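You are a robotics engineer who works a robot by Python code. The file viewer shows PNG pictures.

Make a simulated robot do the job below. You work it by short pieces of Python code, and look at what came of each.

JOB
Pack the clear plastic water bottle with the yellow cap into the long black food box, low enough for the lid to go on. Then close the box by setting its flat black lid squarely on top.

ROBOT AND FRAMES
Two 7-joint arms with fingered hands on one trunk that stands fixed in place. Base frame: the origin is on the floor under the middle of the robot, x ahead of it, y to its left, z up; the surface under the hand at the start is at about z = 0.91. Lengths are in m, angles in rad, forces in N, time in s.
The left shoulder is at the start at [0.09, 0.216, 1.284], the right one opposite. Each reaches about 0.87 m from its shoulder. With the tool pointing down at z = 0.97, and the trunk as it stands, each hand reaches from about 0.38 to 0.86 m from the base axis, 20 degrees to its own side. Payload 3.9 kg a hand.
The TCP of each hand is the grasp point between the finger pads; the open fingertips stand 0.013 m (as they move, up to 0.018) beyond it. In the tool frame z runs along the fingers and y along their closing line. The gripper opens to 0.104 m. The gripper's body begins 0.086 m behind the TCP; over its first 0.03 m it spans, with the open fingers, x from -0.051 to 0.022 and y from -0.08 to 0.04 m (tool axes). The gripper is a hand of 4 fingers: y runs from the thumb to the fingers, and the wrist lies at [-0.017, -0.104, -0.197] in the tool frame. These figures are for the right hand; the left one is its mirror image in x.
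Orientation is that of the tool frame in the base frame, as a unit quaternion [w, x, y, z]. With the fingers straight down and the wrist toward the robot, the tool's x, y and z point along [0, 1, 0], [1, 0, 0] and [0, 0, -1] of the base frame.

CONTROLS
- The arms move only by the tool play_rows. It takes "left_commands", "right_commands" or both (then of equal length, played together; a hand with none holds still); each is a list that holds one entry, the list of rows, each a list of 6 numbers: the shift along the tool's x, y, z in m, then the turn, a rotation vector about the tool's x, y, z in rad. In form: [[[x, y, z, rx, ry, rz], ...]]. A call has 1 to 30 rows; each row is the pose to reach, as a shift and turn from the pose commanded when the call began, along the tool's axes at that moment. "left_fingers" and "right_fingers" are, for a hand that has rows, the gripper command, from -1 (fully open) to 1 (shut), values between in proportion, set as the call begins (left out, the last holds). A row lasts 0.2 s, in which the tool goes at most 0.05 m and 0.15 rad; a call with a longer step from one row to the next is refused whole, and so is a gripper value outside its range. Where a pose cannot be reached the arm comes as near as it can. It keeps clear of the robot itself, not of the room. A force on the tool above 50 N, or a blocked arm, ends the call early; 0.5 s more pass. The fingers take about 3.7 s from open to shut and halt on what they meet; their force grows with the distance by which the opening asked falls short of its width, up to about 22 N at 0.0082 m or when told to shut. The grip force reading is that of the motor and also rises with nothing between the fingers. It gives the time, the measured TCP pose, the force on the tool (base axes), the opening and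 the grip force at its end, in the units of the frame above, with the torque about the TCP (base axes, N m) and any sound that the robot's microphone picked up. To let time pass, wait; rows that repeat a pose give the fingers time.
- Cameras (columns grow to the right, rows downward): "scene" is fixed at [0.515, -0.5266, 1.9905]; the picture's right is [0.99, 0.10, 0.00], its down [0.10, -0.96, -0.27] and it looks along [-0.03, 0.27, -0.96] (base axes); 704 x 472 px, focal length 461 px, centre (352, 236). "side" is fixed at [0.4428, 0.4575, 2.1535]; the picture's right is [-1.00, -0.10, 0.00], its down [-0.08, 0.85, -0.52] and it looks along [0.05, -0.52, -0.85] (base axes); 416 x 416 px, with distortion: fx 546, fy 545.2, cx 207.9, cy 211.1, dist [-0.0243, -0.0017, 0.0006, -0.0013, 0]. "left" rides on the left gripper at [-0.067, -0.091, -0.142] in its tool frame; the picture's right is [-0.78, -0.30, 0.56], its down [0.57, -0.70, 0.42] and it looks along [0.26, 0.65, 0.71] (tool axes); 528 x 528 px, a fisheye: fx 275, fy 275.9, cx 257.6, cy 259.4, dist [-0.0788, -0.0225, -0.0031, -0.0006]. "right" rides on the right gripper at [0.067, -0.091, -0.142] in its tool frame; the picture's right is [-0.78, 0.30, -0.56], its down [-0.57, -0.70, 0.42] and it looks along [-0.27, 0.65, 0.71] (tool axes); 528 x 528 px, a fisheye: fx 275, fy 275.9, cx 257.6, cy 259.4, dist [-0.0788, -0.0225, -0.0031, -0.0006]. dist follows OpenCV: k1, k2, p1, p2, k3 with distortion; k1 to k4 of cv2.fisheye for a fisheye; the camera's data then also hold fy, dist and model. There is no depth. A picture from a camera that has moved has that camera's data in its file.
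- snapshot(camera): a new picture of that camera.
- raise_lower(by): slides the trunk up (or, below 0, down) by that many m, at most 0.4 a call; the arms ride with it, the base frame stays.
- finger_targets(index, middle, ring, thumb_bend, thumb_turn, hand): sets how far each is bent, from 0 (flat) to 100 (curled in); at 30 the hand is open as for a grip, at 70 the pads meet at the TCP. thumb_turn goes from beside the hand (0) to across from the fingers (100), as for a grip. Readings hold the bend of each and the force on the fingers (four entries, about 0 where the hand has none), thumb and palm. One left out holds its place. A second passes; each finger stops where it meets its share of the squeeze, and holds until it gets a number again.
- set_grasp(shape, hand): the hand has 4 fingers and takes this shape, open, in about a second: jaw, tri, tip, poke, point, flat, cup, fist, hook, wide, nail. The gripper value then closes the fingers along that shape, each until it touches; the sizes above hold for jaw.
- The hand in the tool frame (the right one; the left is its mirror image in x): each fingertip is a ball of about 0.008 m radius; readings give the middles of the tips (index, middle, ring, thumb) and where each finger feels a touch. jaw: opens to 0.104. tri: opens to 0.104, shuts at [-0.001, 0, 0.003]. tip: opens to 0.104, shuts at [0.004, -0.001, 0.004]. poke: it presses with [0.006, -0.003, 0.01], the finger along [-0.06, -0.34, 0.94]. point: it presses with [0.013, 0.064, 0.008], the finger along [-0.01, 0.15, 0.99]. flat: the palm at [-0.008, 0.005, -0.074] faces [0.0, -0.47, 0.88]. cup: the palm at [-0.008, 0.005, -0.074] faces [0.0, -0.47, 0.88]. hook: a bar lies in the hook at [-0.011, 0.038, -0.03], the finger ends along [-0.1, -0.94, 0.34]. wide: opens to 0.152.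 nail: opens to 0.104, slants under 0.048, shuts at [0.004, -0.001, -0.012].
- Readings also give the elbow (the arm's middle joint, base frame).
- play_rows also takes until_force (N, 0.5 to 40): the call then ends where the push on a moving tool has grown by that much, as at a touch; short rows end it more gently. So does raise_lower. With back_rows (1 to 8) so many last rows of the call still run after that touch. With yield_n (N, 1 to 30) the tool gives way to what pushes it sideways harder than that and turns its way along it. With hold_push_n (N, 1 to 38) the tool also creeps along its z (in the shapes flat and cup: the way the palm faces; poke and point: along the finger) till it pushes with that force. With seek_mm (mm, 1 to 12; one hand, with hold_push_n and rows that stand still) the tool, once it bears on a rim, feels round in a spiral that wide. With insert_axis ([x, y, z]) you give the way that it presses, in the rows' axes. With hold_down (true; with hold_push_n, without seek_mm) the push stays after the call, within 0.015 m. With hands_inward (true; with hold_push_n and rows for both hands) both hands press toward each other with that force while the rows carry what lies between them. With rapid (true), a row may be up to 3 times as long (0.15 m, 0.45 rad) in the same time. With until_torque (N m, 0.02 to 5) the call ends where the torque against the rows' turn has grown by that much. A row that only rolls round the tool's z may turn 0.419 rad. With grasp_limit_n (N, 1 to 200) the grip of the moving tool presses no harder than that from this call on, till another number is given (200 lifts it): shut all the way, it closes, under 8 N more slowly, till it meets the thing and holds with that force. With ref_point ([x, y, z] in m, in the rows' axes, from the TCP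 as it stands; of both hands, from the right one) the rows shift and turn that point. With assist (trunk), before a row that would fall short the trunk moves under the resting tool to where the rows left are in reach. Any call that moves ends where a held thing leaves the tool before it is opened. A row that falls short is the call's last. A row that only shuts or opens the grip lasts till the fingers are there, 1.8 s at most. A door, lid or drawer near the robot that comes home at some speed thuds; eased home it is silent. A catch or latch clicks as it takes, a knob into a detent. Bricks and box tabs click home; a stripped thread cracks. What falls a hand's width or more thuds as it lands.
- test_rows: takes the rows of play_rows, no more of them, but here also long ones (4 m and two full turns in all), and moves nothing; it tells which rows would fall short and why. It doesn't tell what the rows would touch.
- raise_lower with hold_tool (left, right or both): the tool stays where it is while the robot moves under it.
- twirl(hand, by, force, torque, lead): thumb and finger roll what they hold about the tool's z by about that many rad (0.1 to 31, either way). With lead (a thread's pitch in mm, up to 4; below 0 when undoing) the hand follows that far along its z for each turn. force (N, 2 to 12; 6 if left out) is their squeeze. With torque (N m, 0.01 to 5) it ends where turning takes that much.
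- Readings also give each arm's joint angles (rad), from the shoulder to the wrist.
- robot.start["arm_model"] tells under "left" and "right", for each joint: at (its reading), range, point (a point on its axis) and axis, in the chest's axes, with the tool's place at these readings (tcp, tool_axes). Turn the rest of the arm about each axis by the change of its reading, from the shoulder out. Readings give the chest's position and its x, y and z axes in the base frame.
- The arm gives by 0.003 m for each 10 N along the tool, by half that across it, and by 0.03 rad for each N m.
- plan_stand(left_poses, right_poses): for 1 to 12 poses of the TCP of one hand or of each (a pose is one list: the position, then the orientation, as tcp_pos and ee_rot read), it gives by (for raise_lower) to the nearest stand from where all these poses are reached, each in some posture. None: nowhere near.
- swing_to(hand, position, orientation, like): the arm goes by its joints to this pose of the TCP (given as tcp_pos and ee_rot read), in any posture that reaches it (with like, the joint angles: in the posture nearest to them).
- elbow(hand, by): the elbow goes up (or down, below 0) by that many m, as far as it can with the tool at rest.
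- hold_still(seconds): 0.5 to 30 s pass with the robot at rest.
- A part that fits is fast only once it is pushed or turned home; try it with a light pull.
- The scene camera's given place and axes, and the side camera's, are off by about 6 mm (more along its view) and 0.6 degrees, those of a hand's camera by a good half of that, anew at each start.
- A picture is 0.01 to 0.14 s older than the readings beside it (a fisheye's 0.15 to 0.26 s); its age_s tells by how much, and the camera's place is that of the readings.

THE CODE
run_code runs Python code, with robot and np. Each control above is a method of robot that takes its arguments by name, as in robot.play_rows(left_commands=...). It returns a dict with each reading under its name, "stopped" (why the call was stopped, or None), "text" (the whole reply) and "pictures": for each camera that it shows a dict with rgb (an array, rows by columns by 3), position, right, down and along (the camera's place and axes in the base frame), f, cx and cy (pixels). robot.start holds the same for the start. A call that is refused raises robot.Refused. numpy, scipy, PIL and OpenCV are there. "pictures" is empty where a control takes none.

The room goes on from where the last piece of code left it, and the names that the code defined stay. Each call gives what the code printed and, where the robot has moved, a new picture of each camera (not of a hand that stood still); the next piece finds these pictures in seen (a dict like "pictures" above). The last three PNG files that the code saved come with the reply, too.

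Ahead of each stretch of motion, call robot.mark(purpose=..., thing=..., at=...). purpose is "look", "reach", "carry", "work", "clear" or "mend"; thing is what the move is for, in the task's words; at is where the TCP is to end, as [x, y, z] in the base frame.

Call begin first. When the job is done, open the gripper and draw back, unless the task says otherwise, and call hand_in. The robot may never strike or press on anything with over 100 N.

Request:
begin()

```text
The code runs in /workdir/runs/start0.
time_s: 0.0
left_tcp_pos: [0.6023, 0.0096, 1.2648]
left_ee_rot: [-0.001, 0.707, 0.707, -0.001]
left_ft_force: [-0.1, -0.6, -0.3]
left_ft_torque: [0.04, 0.0, 0.02]
left_width: 0.1037
left_grip_force: 0.0
left_shape: jaw
left_bend: [30.0, 30.0, 30.0, 30.0, 98.0]
left_finger forces: [0.1, 0.0, 0.0, 0.0, 0.0, 0.0]
left_fingertips: [[-0.0116, 0.0586, 0.003], [0.0107, 0.0598, 0.0042], [0.035, 0.0596, -0.0002], [-0.001, -0.0597, 0.0012]]
left_joint angles: [1.662, 0.853, -1.112, 1.81, 1.23, -1.581, 1.288]
left_elbow: [0.3489, 0.326, 1.3545]
right_tcp_pos: [0.4585, -0.3492, 1.2526]
right_ee_rot: [-0.001, 0.707, 0.707, 0.0]
right_ft_force: [-0.8, -0.1, 0.2]
right_ft_torque: [-0.01, -0.03, 0.01]
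right_width: 0.1037
right_grip_force: 0.2
right_shape: jaw
right_bend: [30.0, 30.0, 30.0, 30.0, 98.0]
right_finger forces: [0.0, 0.0, 0.1, 0.0, 0.1, 0.1]
right_fingertips: [[0.0112, 0.0594, 0.0029], [-0.0104, 0.0605, 0.0038], [-0.035, 0.0584, 0.0002], [-0.0004, -0.0597, 0.001]]
right_joint angles: [0.066, 1.536, 0.546, 1.923, -1.621, 1.552, -2.793]
right_elbow: [0.1014, -0.5118, 1.272]
trunk travel left (down, up): [-0.716, 0.224]
chest position: [0.0002, 0.0005, 1.2632]
chest axes: [[1.0, -0.0002, -0.0002], [0.0002, 1.0, 0.0001], [0.0002, -0.0001, 1.0]]
at 0 s; pictures: scene, right, left, side
```

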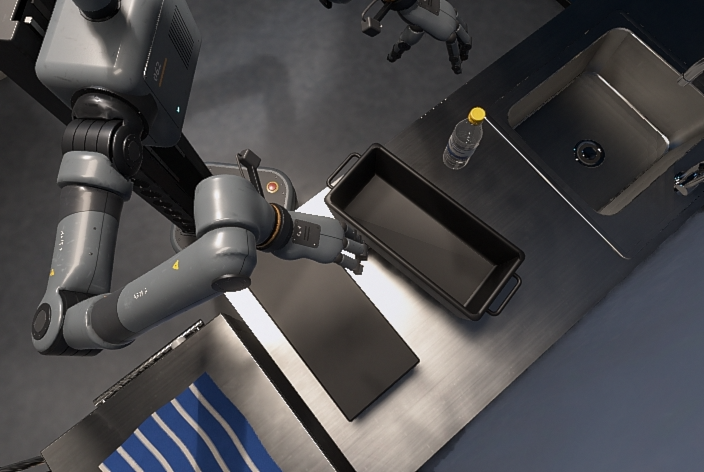

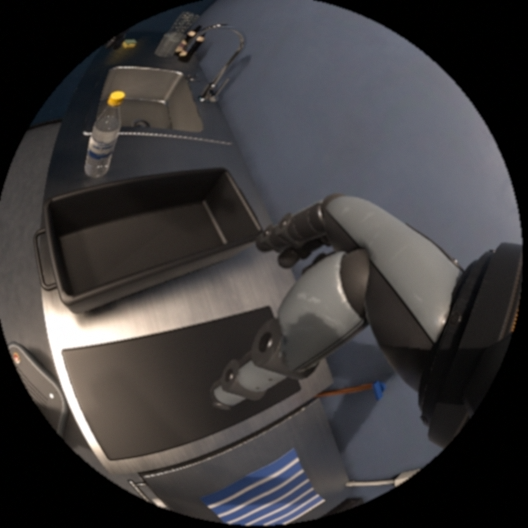

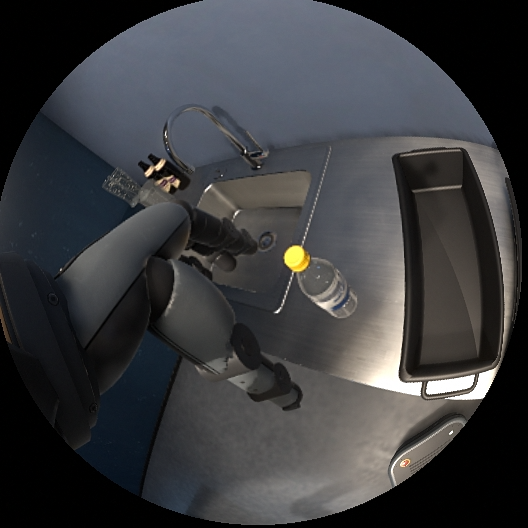

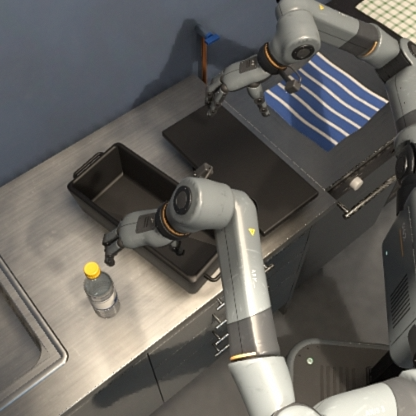

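```python
import numpy as np, cv2
from PIL import Image
S=robot.start
print(S.keys())
for k,p in S['pictures'].items():
    print(k,{a:(b if a!='rgb' else b.shape) for a,b in p.items()})
print(S['arm_model'])
def save(name,img,scale=2,box=None,gamma=1.0):
    if box: img=img[box[1]:box[3],box[0]:box[2]]
    im=cv2.resize(img,None,fx=scale,fy=scale,interpolation=cv2.INTER_CUBIC)
    if gamma!=1: im=(255*(im/255.)**gamma).astype(np.uint8)
    Image.fromarray(im).save(name)
P0=S['pictures']
save('a.png',P0['scene']['rgb'],3,(220,80,560,440),0.7)
save('b.png',P0['side']['rgb'],3.5,(40,80,340,340),0.7)
save('c.png',P0['right']['rgb'],2.5,(0,60,360,500),0.7)
```

```text
dict_keys(['stopped', 'text', 'time_s', 'left_tcp_pos', 'left_ee_rot', 'left_ft_force', 'left_ft_torque', 'left_width', 'left_grip_force', 'left_shape', 'left_bend', 'left_finger forces', 'left_fingertips', 'left_joint angles', 'left_elbow', 'right_tcp_pos', 'right_ee_rot', 'right_ft_force', 'right_ft_torque', 'right_width', 'right_grip_force', 'right_shape', 'right_bend', 'right_finger forces', 'right_fingertips', 'right_joint angles', 'right_elbow', 'trunk travel left (down, up)', 'chest position', 'chest axes', 'pictures', 'arm_model'])
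scene {'position': array([ 0.515 , -0.5266,  1.9905]), 'right': array([0.9945, 0.1048, 0.    ]), 'down': array([ 0.1009, -0.9572, -0.2712]), 'along': array([-0.0284,  0.2697, -0.9625]), 'f': 461.0, 'cx': 352.0, 'cy': 236.0, 'age_s': 0.055, 'rgb': (472, 704, 3)}
right {'position': array([ 0.3683, -0.2805,  1.3951]), 'right': array([ 0.2963, -0.7761,  0.5567]), 'down': array([-0.7018, -0.5722, -0.4244]), 'along': array([ 0.6479, -0.2649, -0.7142]), 'f': 275.0, 'cx': 257.6, 'cy': 259.4, 'fy': 275.9, 'dist': array([-0.0788, -0.0225, -0.0031, -0.0006]), 'model': 'fisheye', 'age_s': 0.166, 'rgb': (528, 528, 3)}
left {'position': array([ 0.5104, -0.0569,  1.4056]), 'right': array([-0.2973, -0.7755, -0.557 ]), 'down': array([-0.7006,  0.5735, -0.4245]), 'along': array([ 0.6487,  0.264 , -0.7138]), 'f': 275.0, 'cx': 257.6, 'cy': 259.4, 'fy': 275.9, 'dist': array([-0.0788, -0.0225, -0.0031, -0.0006]), 'model': 'fisheye', 'age_s': 0.186, 'rgb': (528, 528, 3)}
side {'position': array([0.4428, 0.4575, 2.1535]), 'right': array([-0.9953, -0.0969,  0.    ]), 'down': array([-0.0825,  0.8474, -0.5246]), 'along': array([ 0.0508, -0.5221, -0.8514]), 'f': 546.0, 'cx': 207.9, 'cy': 211.1, 'fy': 545.2, 'dist': array([-0.0243, -0.0017,  0.0006, -0.0013,  0.    ]), 'model': 'radial', 'age_s': 0.08, 'rgb': (416, 416, 3)}
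{'left': {'at': [1.66086, 0.85399, -1.11177, 1.80991, 1.22976, -1.58057, 1.2877], 'range': [[-1.15192, 2.96706], [-0.40143, 2.56563], [-2.56563, 2.56563], [0.03491, 2.51327], [-2.86234, 2.86234], [-2.00713, 2.00713], [-3.00197, 3.00197]], 'point': [[0.0698, 0.1537, 0.0001], [0.0902, 0.2166, 0.0214], [0.1637, 0.2582, 0.0413], [0.3479, 0.3295, 0.0946], [0.3992, 0.2325, 0.1221], [0.4967, 0.0272, 0.1985], [0.5298, 0.0271, 0.1546]], 'axis': [[0.0001, -0.9554, -0.2954], [-0.09, -0.2942, 0.9515], [-0.8469, -0.48, -0.2286], [0.3129, -0.1025, -0.9442], [-0.217, 0.9601, -0.1761], [-0.7668, -0.2793, -0.5779], [-0.6019, 0.0002, 0.7985]], 'slides': [False, False, False, False, False, False, False], 'tcp': [0.6011, 0.0103, 0.002], 'tool_axes': [[0.0001, 1.0, -0.0002], [1.0, -0.0001, 0.0002], [0.0002, -0.0002, -1.0]]}, 'right': {'at': [0.06632, 1.53537, 0.54664, 1.92283, -1.62159, 1.55107, -2.79165], 'range': [[-1.15192, 2.96706], [-0.40143, 2.56563], [-2.56563, 2.56563], [0.03491, 2.51327], [-2.86234, 2.86234], [-2.00713, 2.00713], [-3.00197, 3.00197]], 'point': [[0.0698, -0.1534, 0.0001], [0.0711, -0.2229, 0.0002], [0.073, -0.3096, -0.0028], [0.1019, -0.5119, 0.0072], [0.194, -0.5024, 0.0721], [0.3538, -0.3652, 0.1867], [0.3869, -0.3652, 0.1428]], 'axis': [[-0.0001, -0.9553, 0.2956], [-0.9978, -0.0196, -0.0634], [0.0218, -0.9992, -0.0346], [-0.5723, -0.0408, 0.819], [0.762, 0.3427, 0.5495], [-0.2736, 0.9394, -0.2064], [0.6019, -0.0002, -0.7986]], 'slides': [False, False, False, False, False, False, False], 'tcp': [0.4582, -0.3484, -0.0098], 'tool_axes': [[0.0001, 1.0, -0.0001], [1.0, -0.0001, 0.0001], [0.0001, -0.0001, -1.0]]}}
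at 0 s; pictures: a.png, b.png, c.png
```

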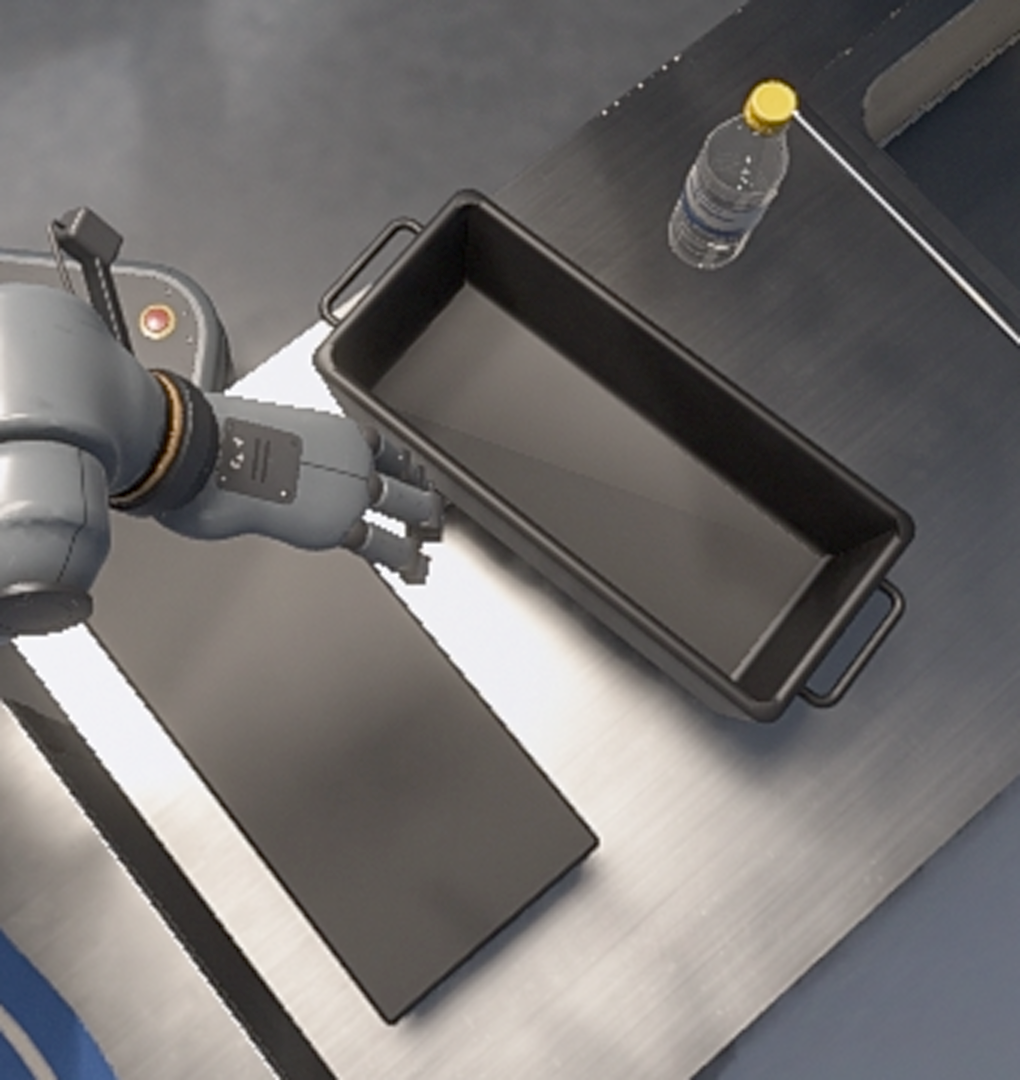

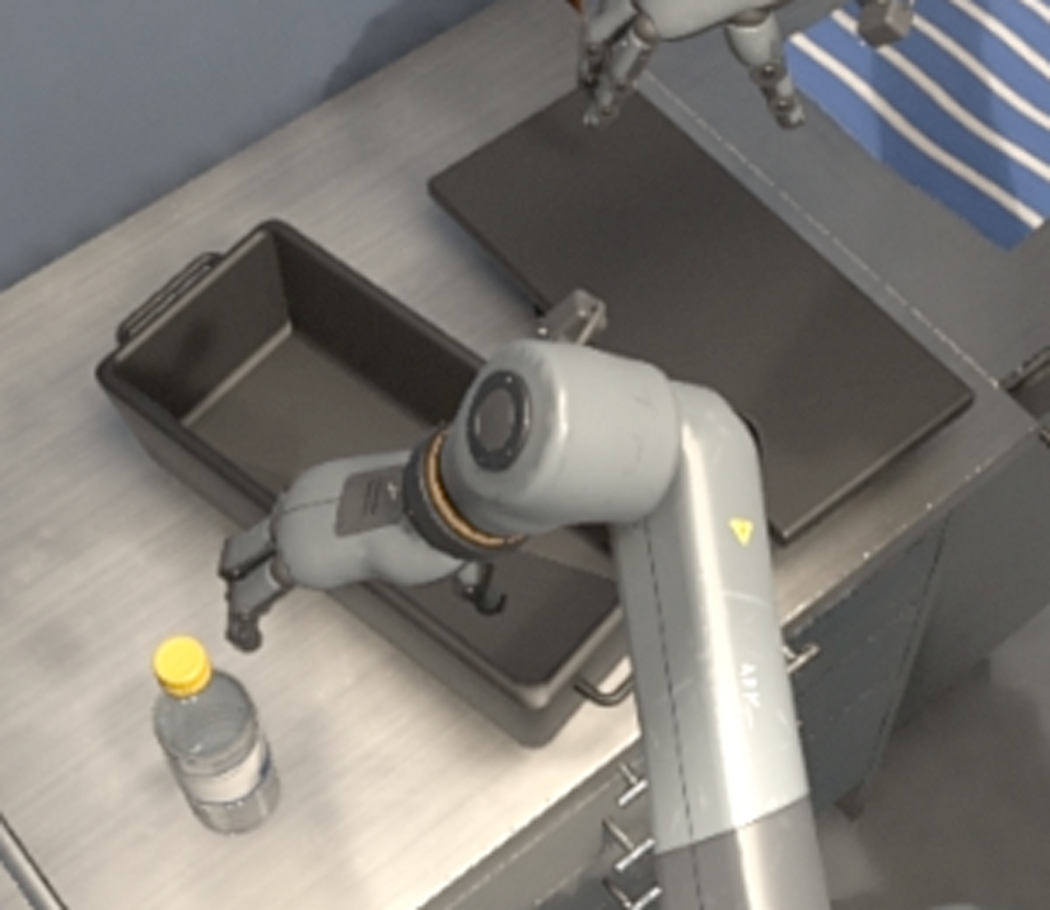

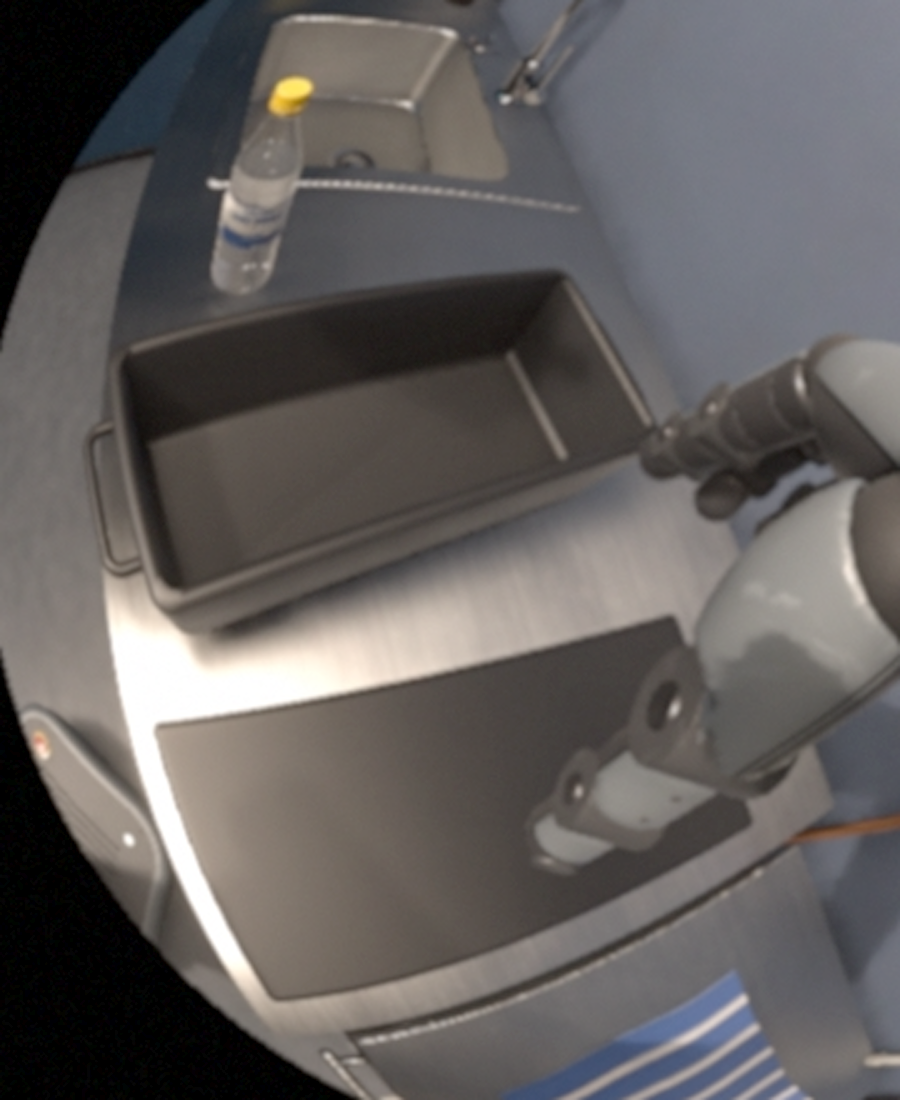

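```python
from scipy.spatial.transform import Rotation as Rot
from scipy.optimize import least_squares
def Kd(c):
    return np.array([[c['f'],0,c['cx']],[0,c.get('fy',c['f']),c['cy']],[0,0,1.]])
def Rc(c):
    M=np.array([c['right'],c['down'],c['along']]); U,_,V=np.linalg.svd(M); return U@V
def proj(c,P):
    P=np.atleast_2d(np.array(P,float)); q=(P-c['position'])@Rc(c).T
    m=c.get('model')
    if m=='fisheye':
        r=np.hypot(q[:,0],q[:,1]); th=np.arctan2(r,q[:,2]); k=c['dist']
        td=th*(1+k[0]*th**2+k[1]*th**4+k[2]*th**6+k[3]*th**8)
        return np.stack([c['cx']+c['f']*td*q[:,0]/r,c['cy']+c['fy']*td*q[:,1]/r],1)
    d=np.array(c['dist'],float) if m else np.zeros(5)
    return cv2.projectPoints(q.reshape(-1,1,3),np.zeros(3),np.zeros(3),Kd(c),d)[0].reshape(-1,2)
def ray(c,uv):
    m=c.get('model'); uv=np.array(uv,float)
    if m=='fisheye':
        x=(uv[0]-c['cx'])/c['f']; y=(uv[1]-c['cy'])/c['fy']; td=np.hypot(x,y); k=c['dist']; th=td
        for i in range(30):
            f=th*(1+k[0]*th**2+k[1]*th**4+k[2]*th**6+k[3]*th**8)-td
            df=1+3*k[0]*th**2+5*k[1]*th**4+7*k[2]*th**6+9*k[3]*th**8
            th-=f/df
        v=np.array([np.sin(th)*x/td,np.sin(th)*y/td,np.cos(th)])
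    else:
        d=np.array(c['dist'],float) if m else np.zeros(5)
        p=cv2.undistortPoints(uv.reshape(1,1,2),Kd(c),d).ravel(); v=np.array([p[0],p[1],1]); v/=np.linalg.norm(v)
    return Rc(c).T@v
def onz(c,uv,z):
    d=ray(c,uv); return c['position']+d*(z-c['position'][2])/d[2]
def tri(obs):
    A=np.zeros((3,3));b=np.zeros(3)
    for c,uv in obs:
        d=ray(c,uv);M=np.eye(3)-np.outer(d,d);A+=M;b+=M@c['position']
    p=np.linalg.solve(A,b)
    return p,[np.round(proj(c,p)[0]-uv,1) for c,uv in obs]
def crop(img,u,v,r=20,s=10,g=0.7):
    u=int(round(u));v=int(round(v))
    pad=np.pad(img,((r,r),(r,r),(0,0)))
    im=pad[v:v+2*r,u:u+2*r]
    im=cv2.resize(im,None,fx=s,fy=s,interpolation=cv2.INTER_CUBIC)
    im=np.ascontiguousarray((255*(im/255.)**g).astype(np.uint8))
    for a in range(u-r,u+r):
        if a%5==0:
            x=int((a-(u-r)+.5)*s); cv2.line(im,(x,0),(x,8),(255,255,0),1)
            if a%10==0: cv2.putText(im,str(a),(x-14,22),0,0.45,(255,255,0),1)
    for a in range(v-r,v+r):
        if a%5==0:
            y=int((a-(v-r)+.5)*s); cv2.line(im,(0,y),(8,y),(0,255,255),1)
            if a%10==0: cv2.putText(im,str(a),(10,y+4),0,0.45,(0,255,255),1)
    return im
def sheet(name,ims,n=3):
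    while len(ims)%n: ims.append(np.zeros_like(ims[0]))
    Image.fromarray(np.vstack([np.hstack(ims[i:i+n]) for i in range(0,len(ims),n)])).save(name)
sc,sd,cl,cr=P0['scene'],P0['side'],P0['left'],P0['right']
A=lambda x,y:(220+(x+.5)/3-.5,80+(y+.5)/3-.5)
B=lambda x,y:(40+(x+.5)/3.5-.5,80+(y+.5)/3.5-.5)
C=lambda x,y:((x+.5)/2.5-.5,60+(y+.5)/2.5-.5)
print('cap',tri([(sc,A(773,101)),(sd,B(180,660)),(cr,C(293,88)),(cl,(295,256))]))
print('box far L',tri([(sc,A(912,522)),(sd,B(100,372)),(cr,C(566,272)),(cl,(393,155))]))
print('box far R',tri([(sc,A(770,717)),(sd,B(272,222)),(cl,(465,149))]))
print('box near L',tri([(sc,A(466,192)),(sd,B(535,703)),(cr,C(116,355)),(cl,(401,379))]))
print('box near R',tri([(sc,A(317,358)),(cr,C(166,607)),(cl,(498,369))]))
print('lid far L',tri([(sc,A(598,842)),(sd,B(428,182)),(cr,C(672,616))]))
print('lid far R',tri([(sc,A(391,1018)),(cr,C(751,822))]))
print('lid near L',tri([(sd,B(785,533)),(cr,C(157,726))]))
print('lid near R',tri([(sd,B(974,394)),(cr,C(275,998))]))
save('a.png',cl['rgb'],3.5,(260,120,528,420),0.7)
sheet('b.png',[crop(sc['rgb'],*A(598,842)),crop(sc['rgb'],*A(391,1018)),crop(sd['rgb'],*B(428,182)),crop(sd['rgb'],*B(785,533)),crop(sd['rgb'],*B(974,394)),crop(cr['rgb'],*C(157,726)),crop(cr['rgb'],*C(275,998)),crop(cr['rgb'],*C(672,616)),crop(cr['rgb'],*C(751,822))])
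```

```text
cap (array([ 0.72421448, -0.00361974,  1.13601865]), [array([1.2, 3.4]), array([2.2, 1.1]), array([-0.5, -2. ]), array([-1.6, -0.4])])
box far L (array([ 0.85669074, -0.26206488,  1.03542746]), [array([1.1, 1.3]), array([1.2, 2. ]), array([-0.5, -1.3]), array([ 1. , -1.6])])
box far R (array([ 0.76081386, -0.40803257,  1.03379475]), [array([0.9, 0.6]), array([1.2, 2. ]), array([-0.2, -2. ])])
box near L (array([ 0.52445749, -0.0417066 ,  1.03680509]), [array([3.5, 2.4]), array([0.6, 0.6]), array([-2.8, -2.1]), array([3.4, 1.2])])
box near R (array([ 0.42471421, -0.18385437,  1.03606163]), [array([2.2, 1.4]), array([-5.9,  1. ]), array([ 1.7, -3.5])])
lid far L (array([ 0.65892848, -0.49824509,  0.98523971]), [array([ 2.4, -0.9]), array([1.5, 1.7]), array([2.7, 1.1])])
lid far R (array([ 0.52710001, -0.62832268,  0.98033926]), [array([ 2.7, -1.2]), array([0.4, 2.7])])
lid near L (array([ 0.37188885, -0.21099157,  0.98800046]), [array([-0.8, -0.1]), array([-0.6,  0.9])])
lid near R (array([ 0.24135651, -0.34113318,  0.98524184]), [array([-2. ,  0.5]), array([0.1, 2.3])])
at 0 s; pictures: a.png, b.png
```

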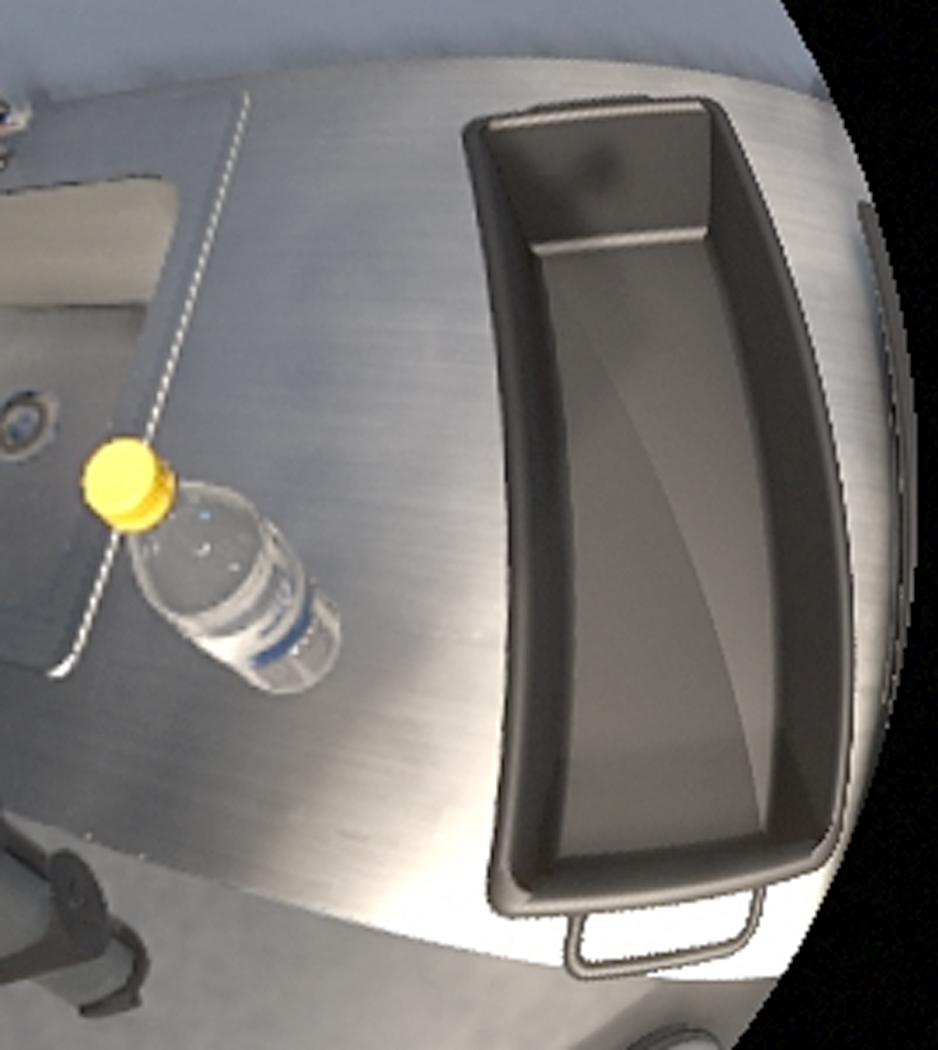

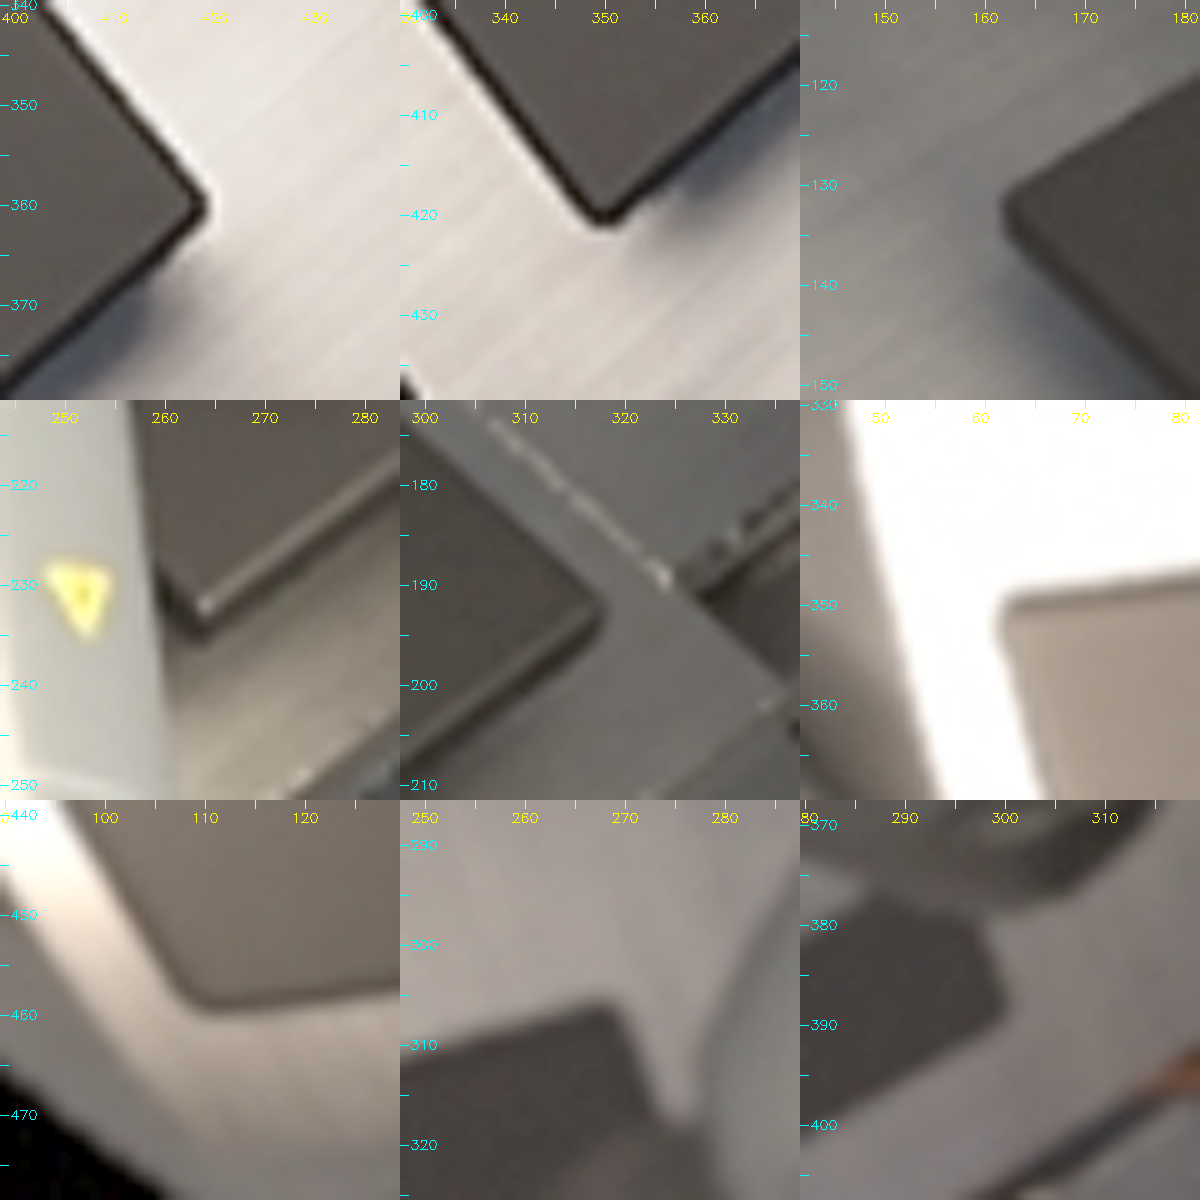

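```python
snaps={k:[] for k in ['scene','side','left','right']}
for k in snaps:
    for i in range(6):
        r=robot.snapshot(camera=k); snaps[k].append(r['pictures'][k]['rgb'].astype(float))
avg={k:np.mean(v,0).astype(np.uint8) for k,v in snaps.items()}
print(r['text'])
save('a.png',avg['left'],6,(440,140,528,370),0.55)
save('b.png',avg['side'],6,(150,70,350,270),0.6)
save('c.png',avg['scene'],5,(200,220,440,450),0.7)
```

```text
taken
at 0 s; pictures: a.png, b.png, c.png
```

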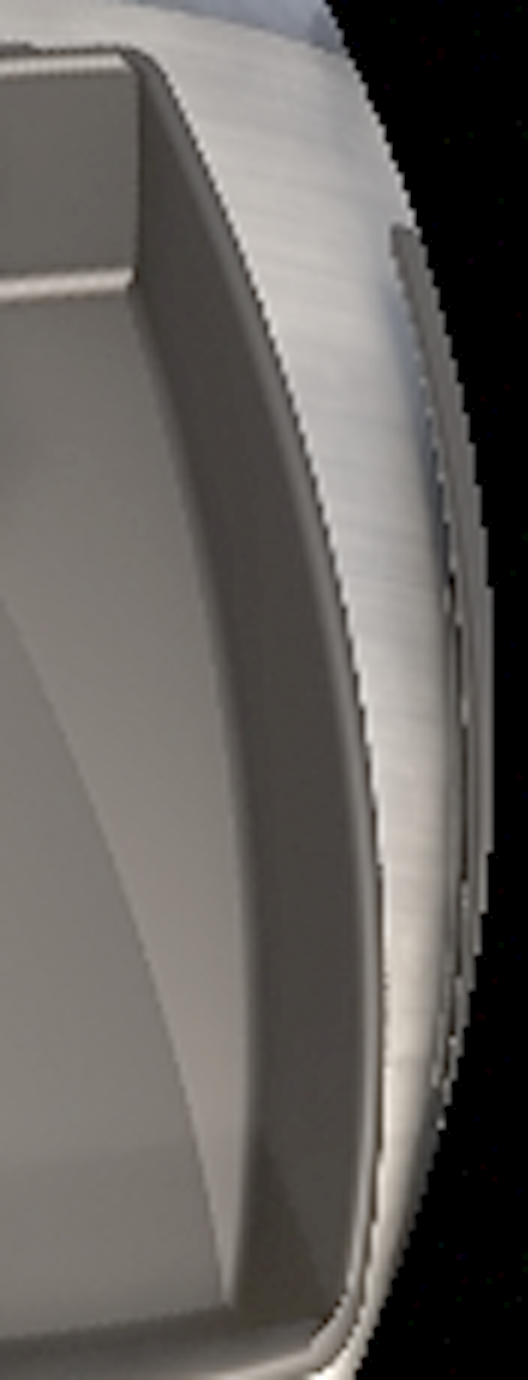

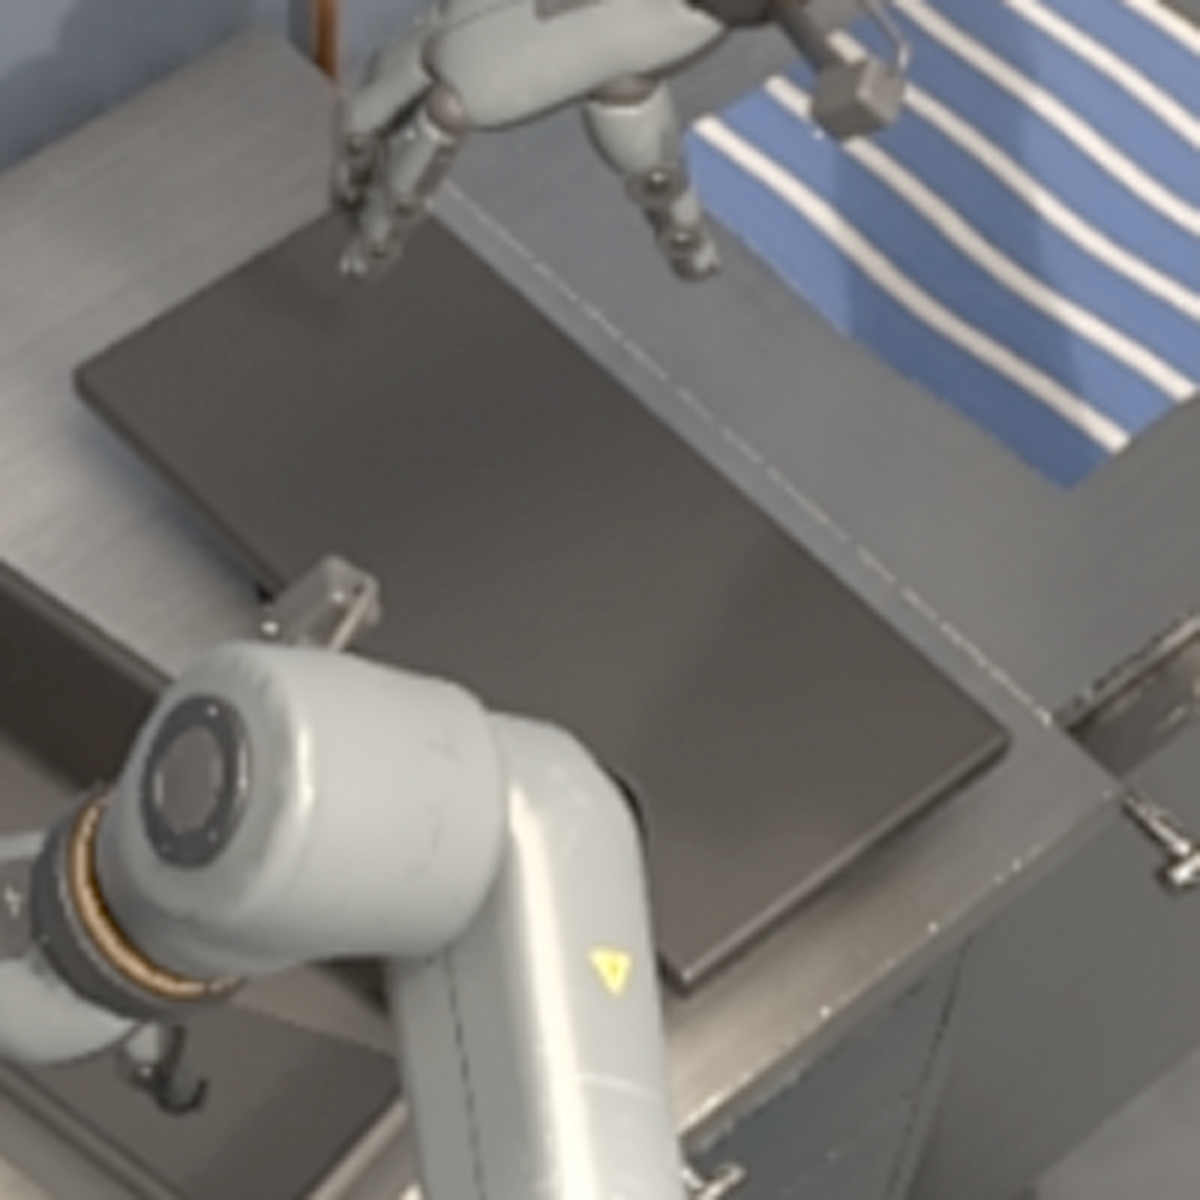

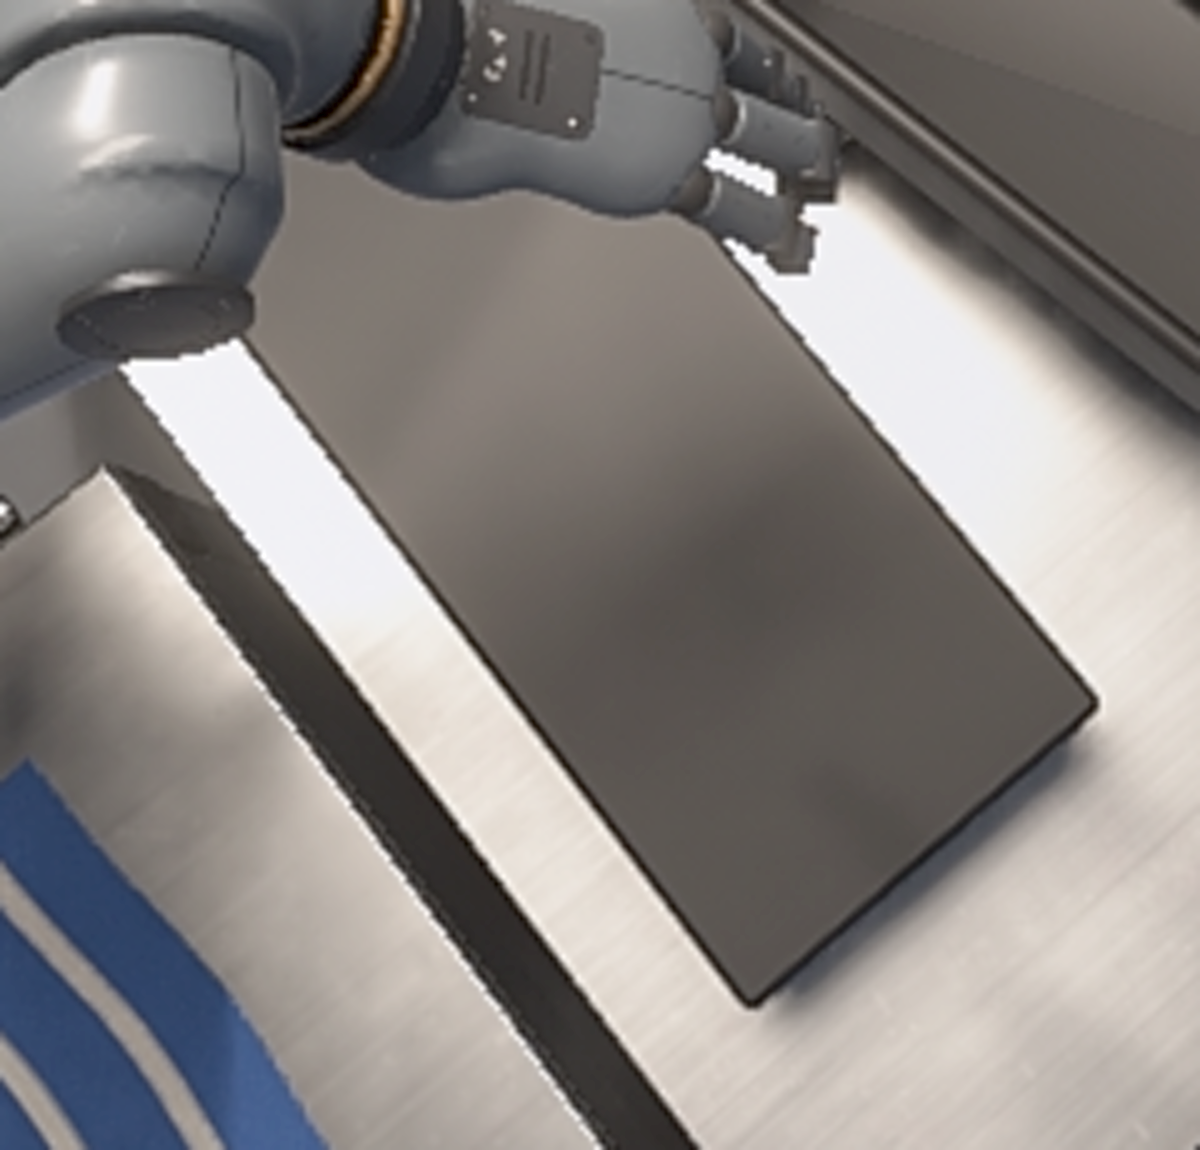

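```python
def view(c,img,target,f=900,W=1000,H=700,up=(0,0,1)):
    a=np.array(target,float)-c['position'];a/=np.linalg.norm(a)
    r=np.cross(a,up);r/=np.linalg.norm(r);d=np.cross(a,r)
    u,v=np.meshgrid(np.arange(W)-W/2,np.arange(H)-H/2)
    P=c['position']+a+(u[...,None]*r+v[...,None]*d)/f
    uv=proj(c,P.reshape(-1,3)).reshape(H,W,2).astype(np.float32)
    im=cv2.remap(img,uv[...,0],uv[...,1],cv2.INTER_CUBIC)
    return im,dict(position=c['position'],right=r,down=d,along=a,f=f,cx=W/2,cy=H/2)
def ortho(c,img,z,x0,x1,y0,y1,res=0.0008):
    # picture up = +x, left = +y
    xs=np.arange(x1,x0,-res); ys=np.arange(y1,y0,-res)
    Y,X=np.meshgrid(ys,xs); P=np.stack([X,Y,np.full_like(X,z)],-1)
    uv=proj(c,P.reshape(-1,3)).reshape(*X.shape,2).astype(np.float32)
    return cv2.remap(img,uv[...,0],uv[...,1],cv2.INTER_CUBIC)
im,vc=view(cl,avg['left'],[0.52,-0.33,0.97],f=1500,W=1300,H=700)
save('a.png',im,1,None,0.55)
im,vc2=view(cr,avg['right'],[0.42,-0.35,0.95],f=600,W=1200,H=1200,up=(0.707,-0.707,0))
save('b.png',im,1,None,0.7)
save('c.png',avg['side'],3,None,0.7)
```

```text
at 0 s; pictures: a.png, b.png, c.png
```

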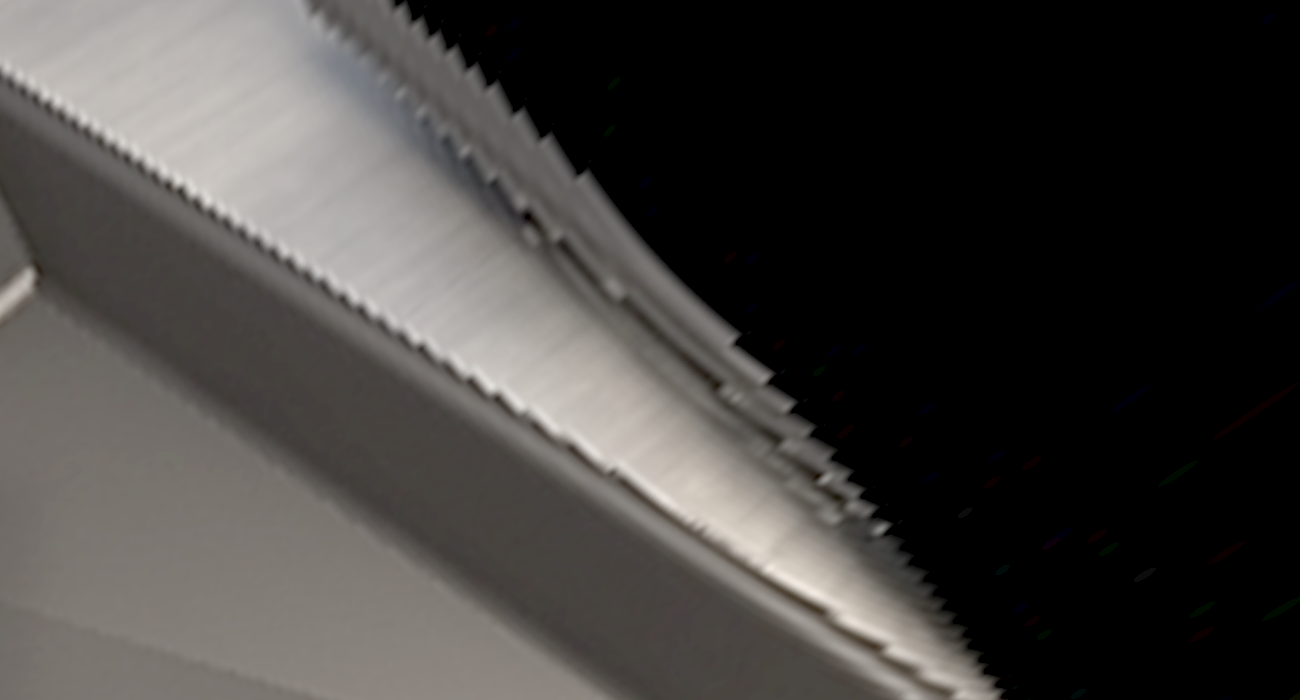

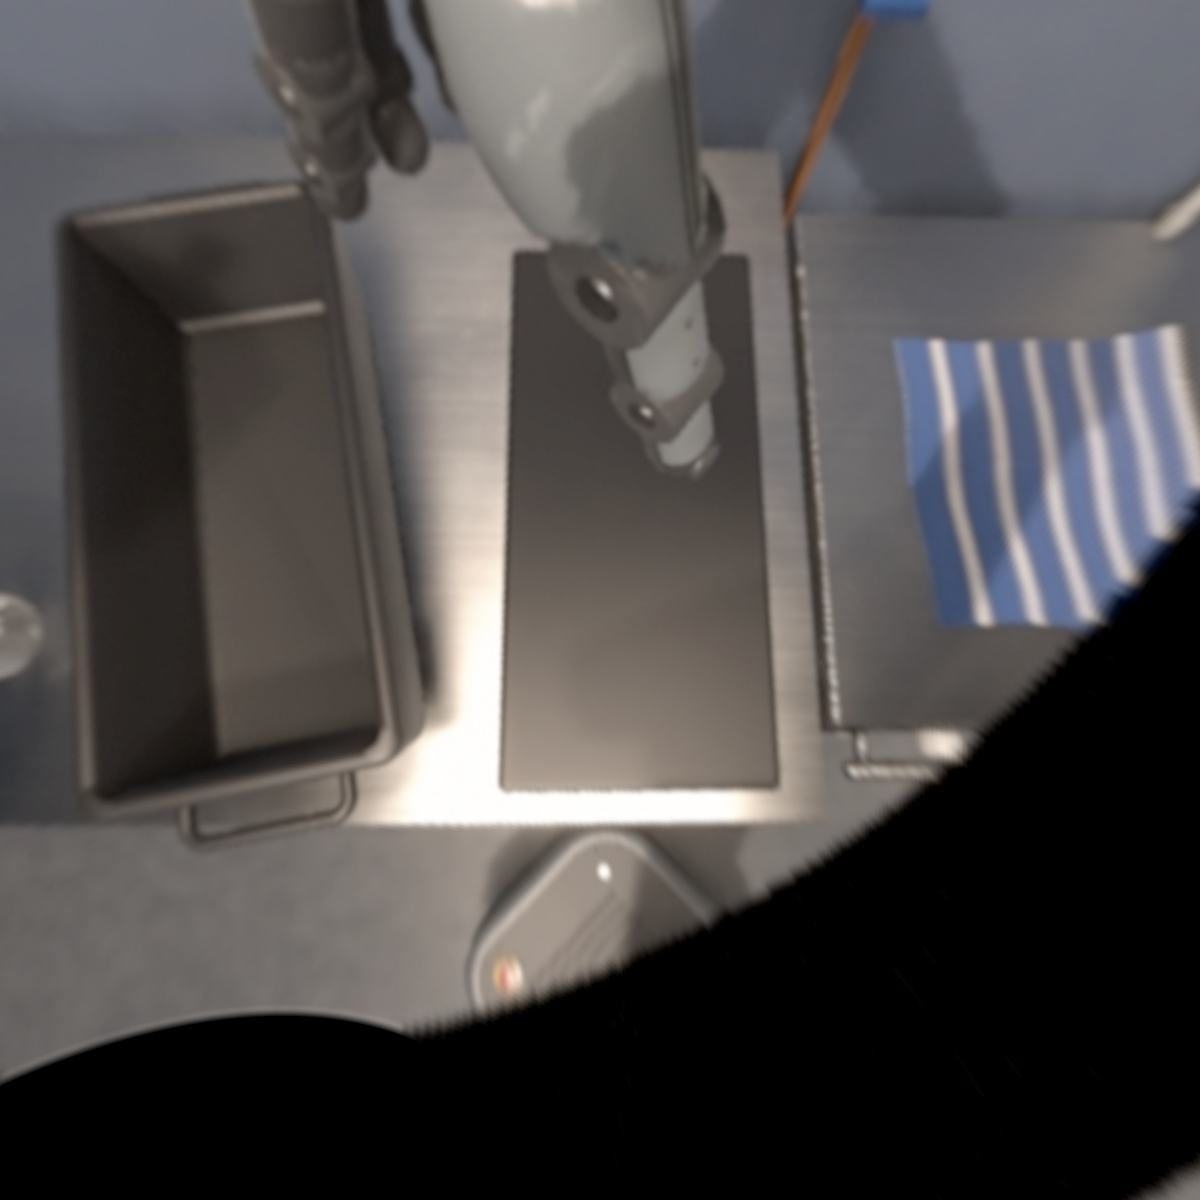

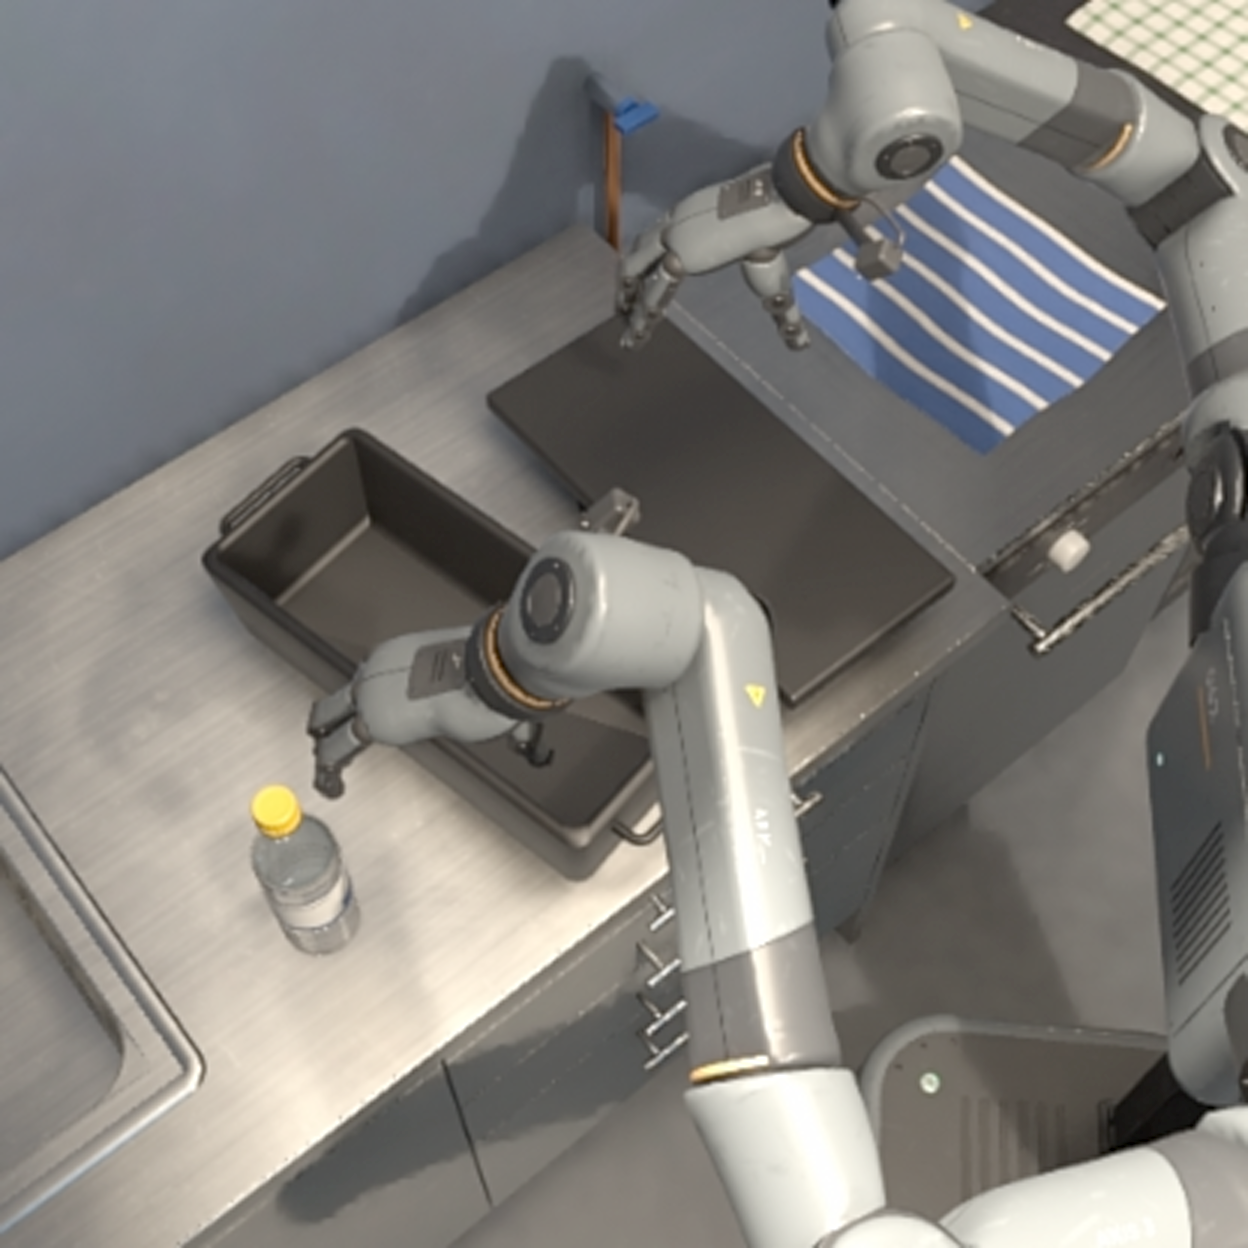

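```python
def orth2(c,img,cen,yaw,L,W,res=0.0005,g=0.6):
    e=np.array([np.cos(yaw),np.sin(yaw),0]);n=np.array([-e[1],e[0],0])
    a=np.arange(-L,L,res);b=np.arange(W,-W,-res)
    Aa,Bb=np.meshgrid(a,b);P=np.array(cen)+Aa[...,None]*e+Bb[...,None]*n
    uv=proj(c,P.reshape(-1,3)).reshape(*Aa.shape,2).astype(np.float32)
    im=cv2.remap(img,uv[...,0],uv[...,1],cv2.INTER_CUBIC)
    return np.ascontiguousarray((255*(im/255.)**g).astype(np.uint8))
def rect(im,l,w,L,W,res=0.0005,col=(0,255,0)):
    for sx in(-1,1):
        for sy in(-1,1):
            x=int(round((L+sx*l)/res));y=int(round((W+sy*w)/res))
            cv2.line(im,(x,y),(x-sx*30,y),col,1);cv2.line(im,(x,y),(x,y-sy*30),col,1)
    return im
bc=[0.6417,-0.224,1.035];byaw=np.radians(-33.65)
sheet('a.png',[rect(orth2(P0[k],avg[k],bc,byaw,0.25,0.13,0.0007),0.203,0.092,0.25,0.13,0.0007) for k in avg],2)
lc=[0.450,-0.4197,0.985];lyaw=np.radians(-45.1)
sheet('b.png',[rect(orth2(P0[k],avg[k],lc,lyaw,0.25,0.13,0.0007),0.203,0.092,0.25,0.13,0.0007) for k in avg],2)
def Rq(q): return Rot.from_quat([q[1],q[2],q[3],q[0]]).as_matrix()
def tipsW(r,h): return np.array(r[h+'_tcp_pos'])+np.array(r[h+'_fingertips'])@Rq(r[h+'_ee_rot']).T
def mark_crop(c,img,pts,cen,r=40,s=5,rad=0.008,g=0.7):
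    u,v=np.round(proj(c,cen)[0]).astype(int)
    im=crop(img,u,v,r,s,g)
    for p in np.atleast_2d(pts):
        d=p-c['position'];a=np.cross(d,[0.3,0.2,1]);a/=np.linalg.norm(a);b=np.cross(d,a);b/=np.linalg.norm(b)
        t=np.linspace(0,2*np.pi,30)[:,None];q=proj(c,p+rad*(a*np.cos(t)+b*np.sin(t)))
        q=((q-[u-r,v-r]+.5)*s).astype(np.int32);cv2.polylines(im,[q],True,(0,255,0),1)
    return im
ims=[]
for k,h,r,s in [('scene','left',50,5),('scene','right',50,5),('side','left',50,5),('side','right',50,5),('left','left',125,2),('right','right',125,2)]:
    ims.append(mark_crop(P0[k],avg[k],tipsW(S,h),np.array(S[h+'_tcp_pos']),r,s))
sheet('c.png',ims,3)
```

```text
at 0 s; pictures: a.png, b.png, c.png
```

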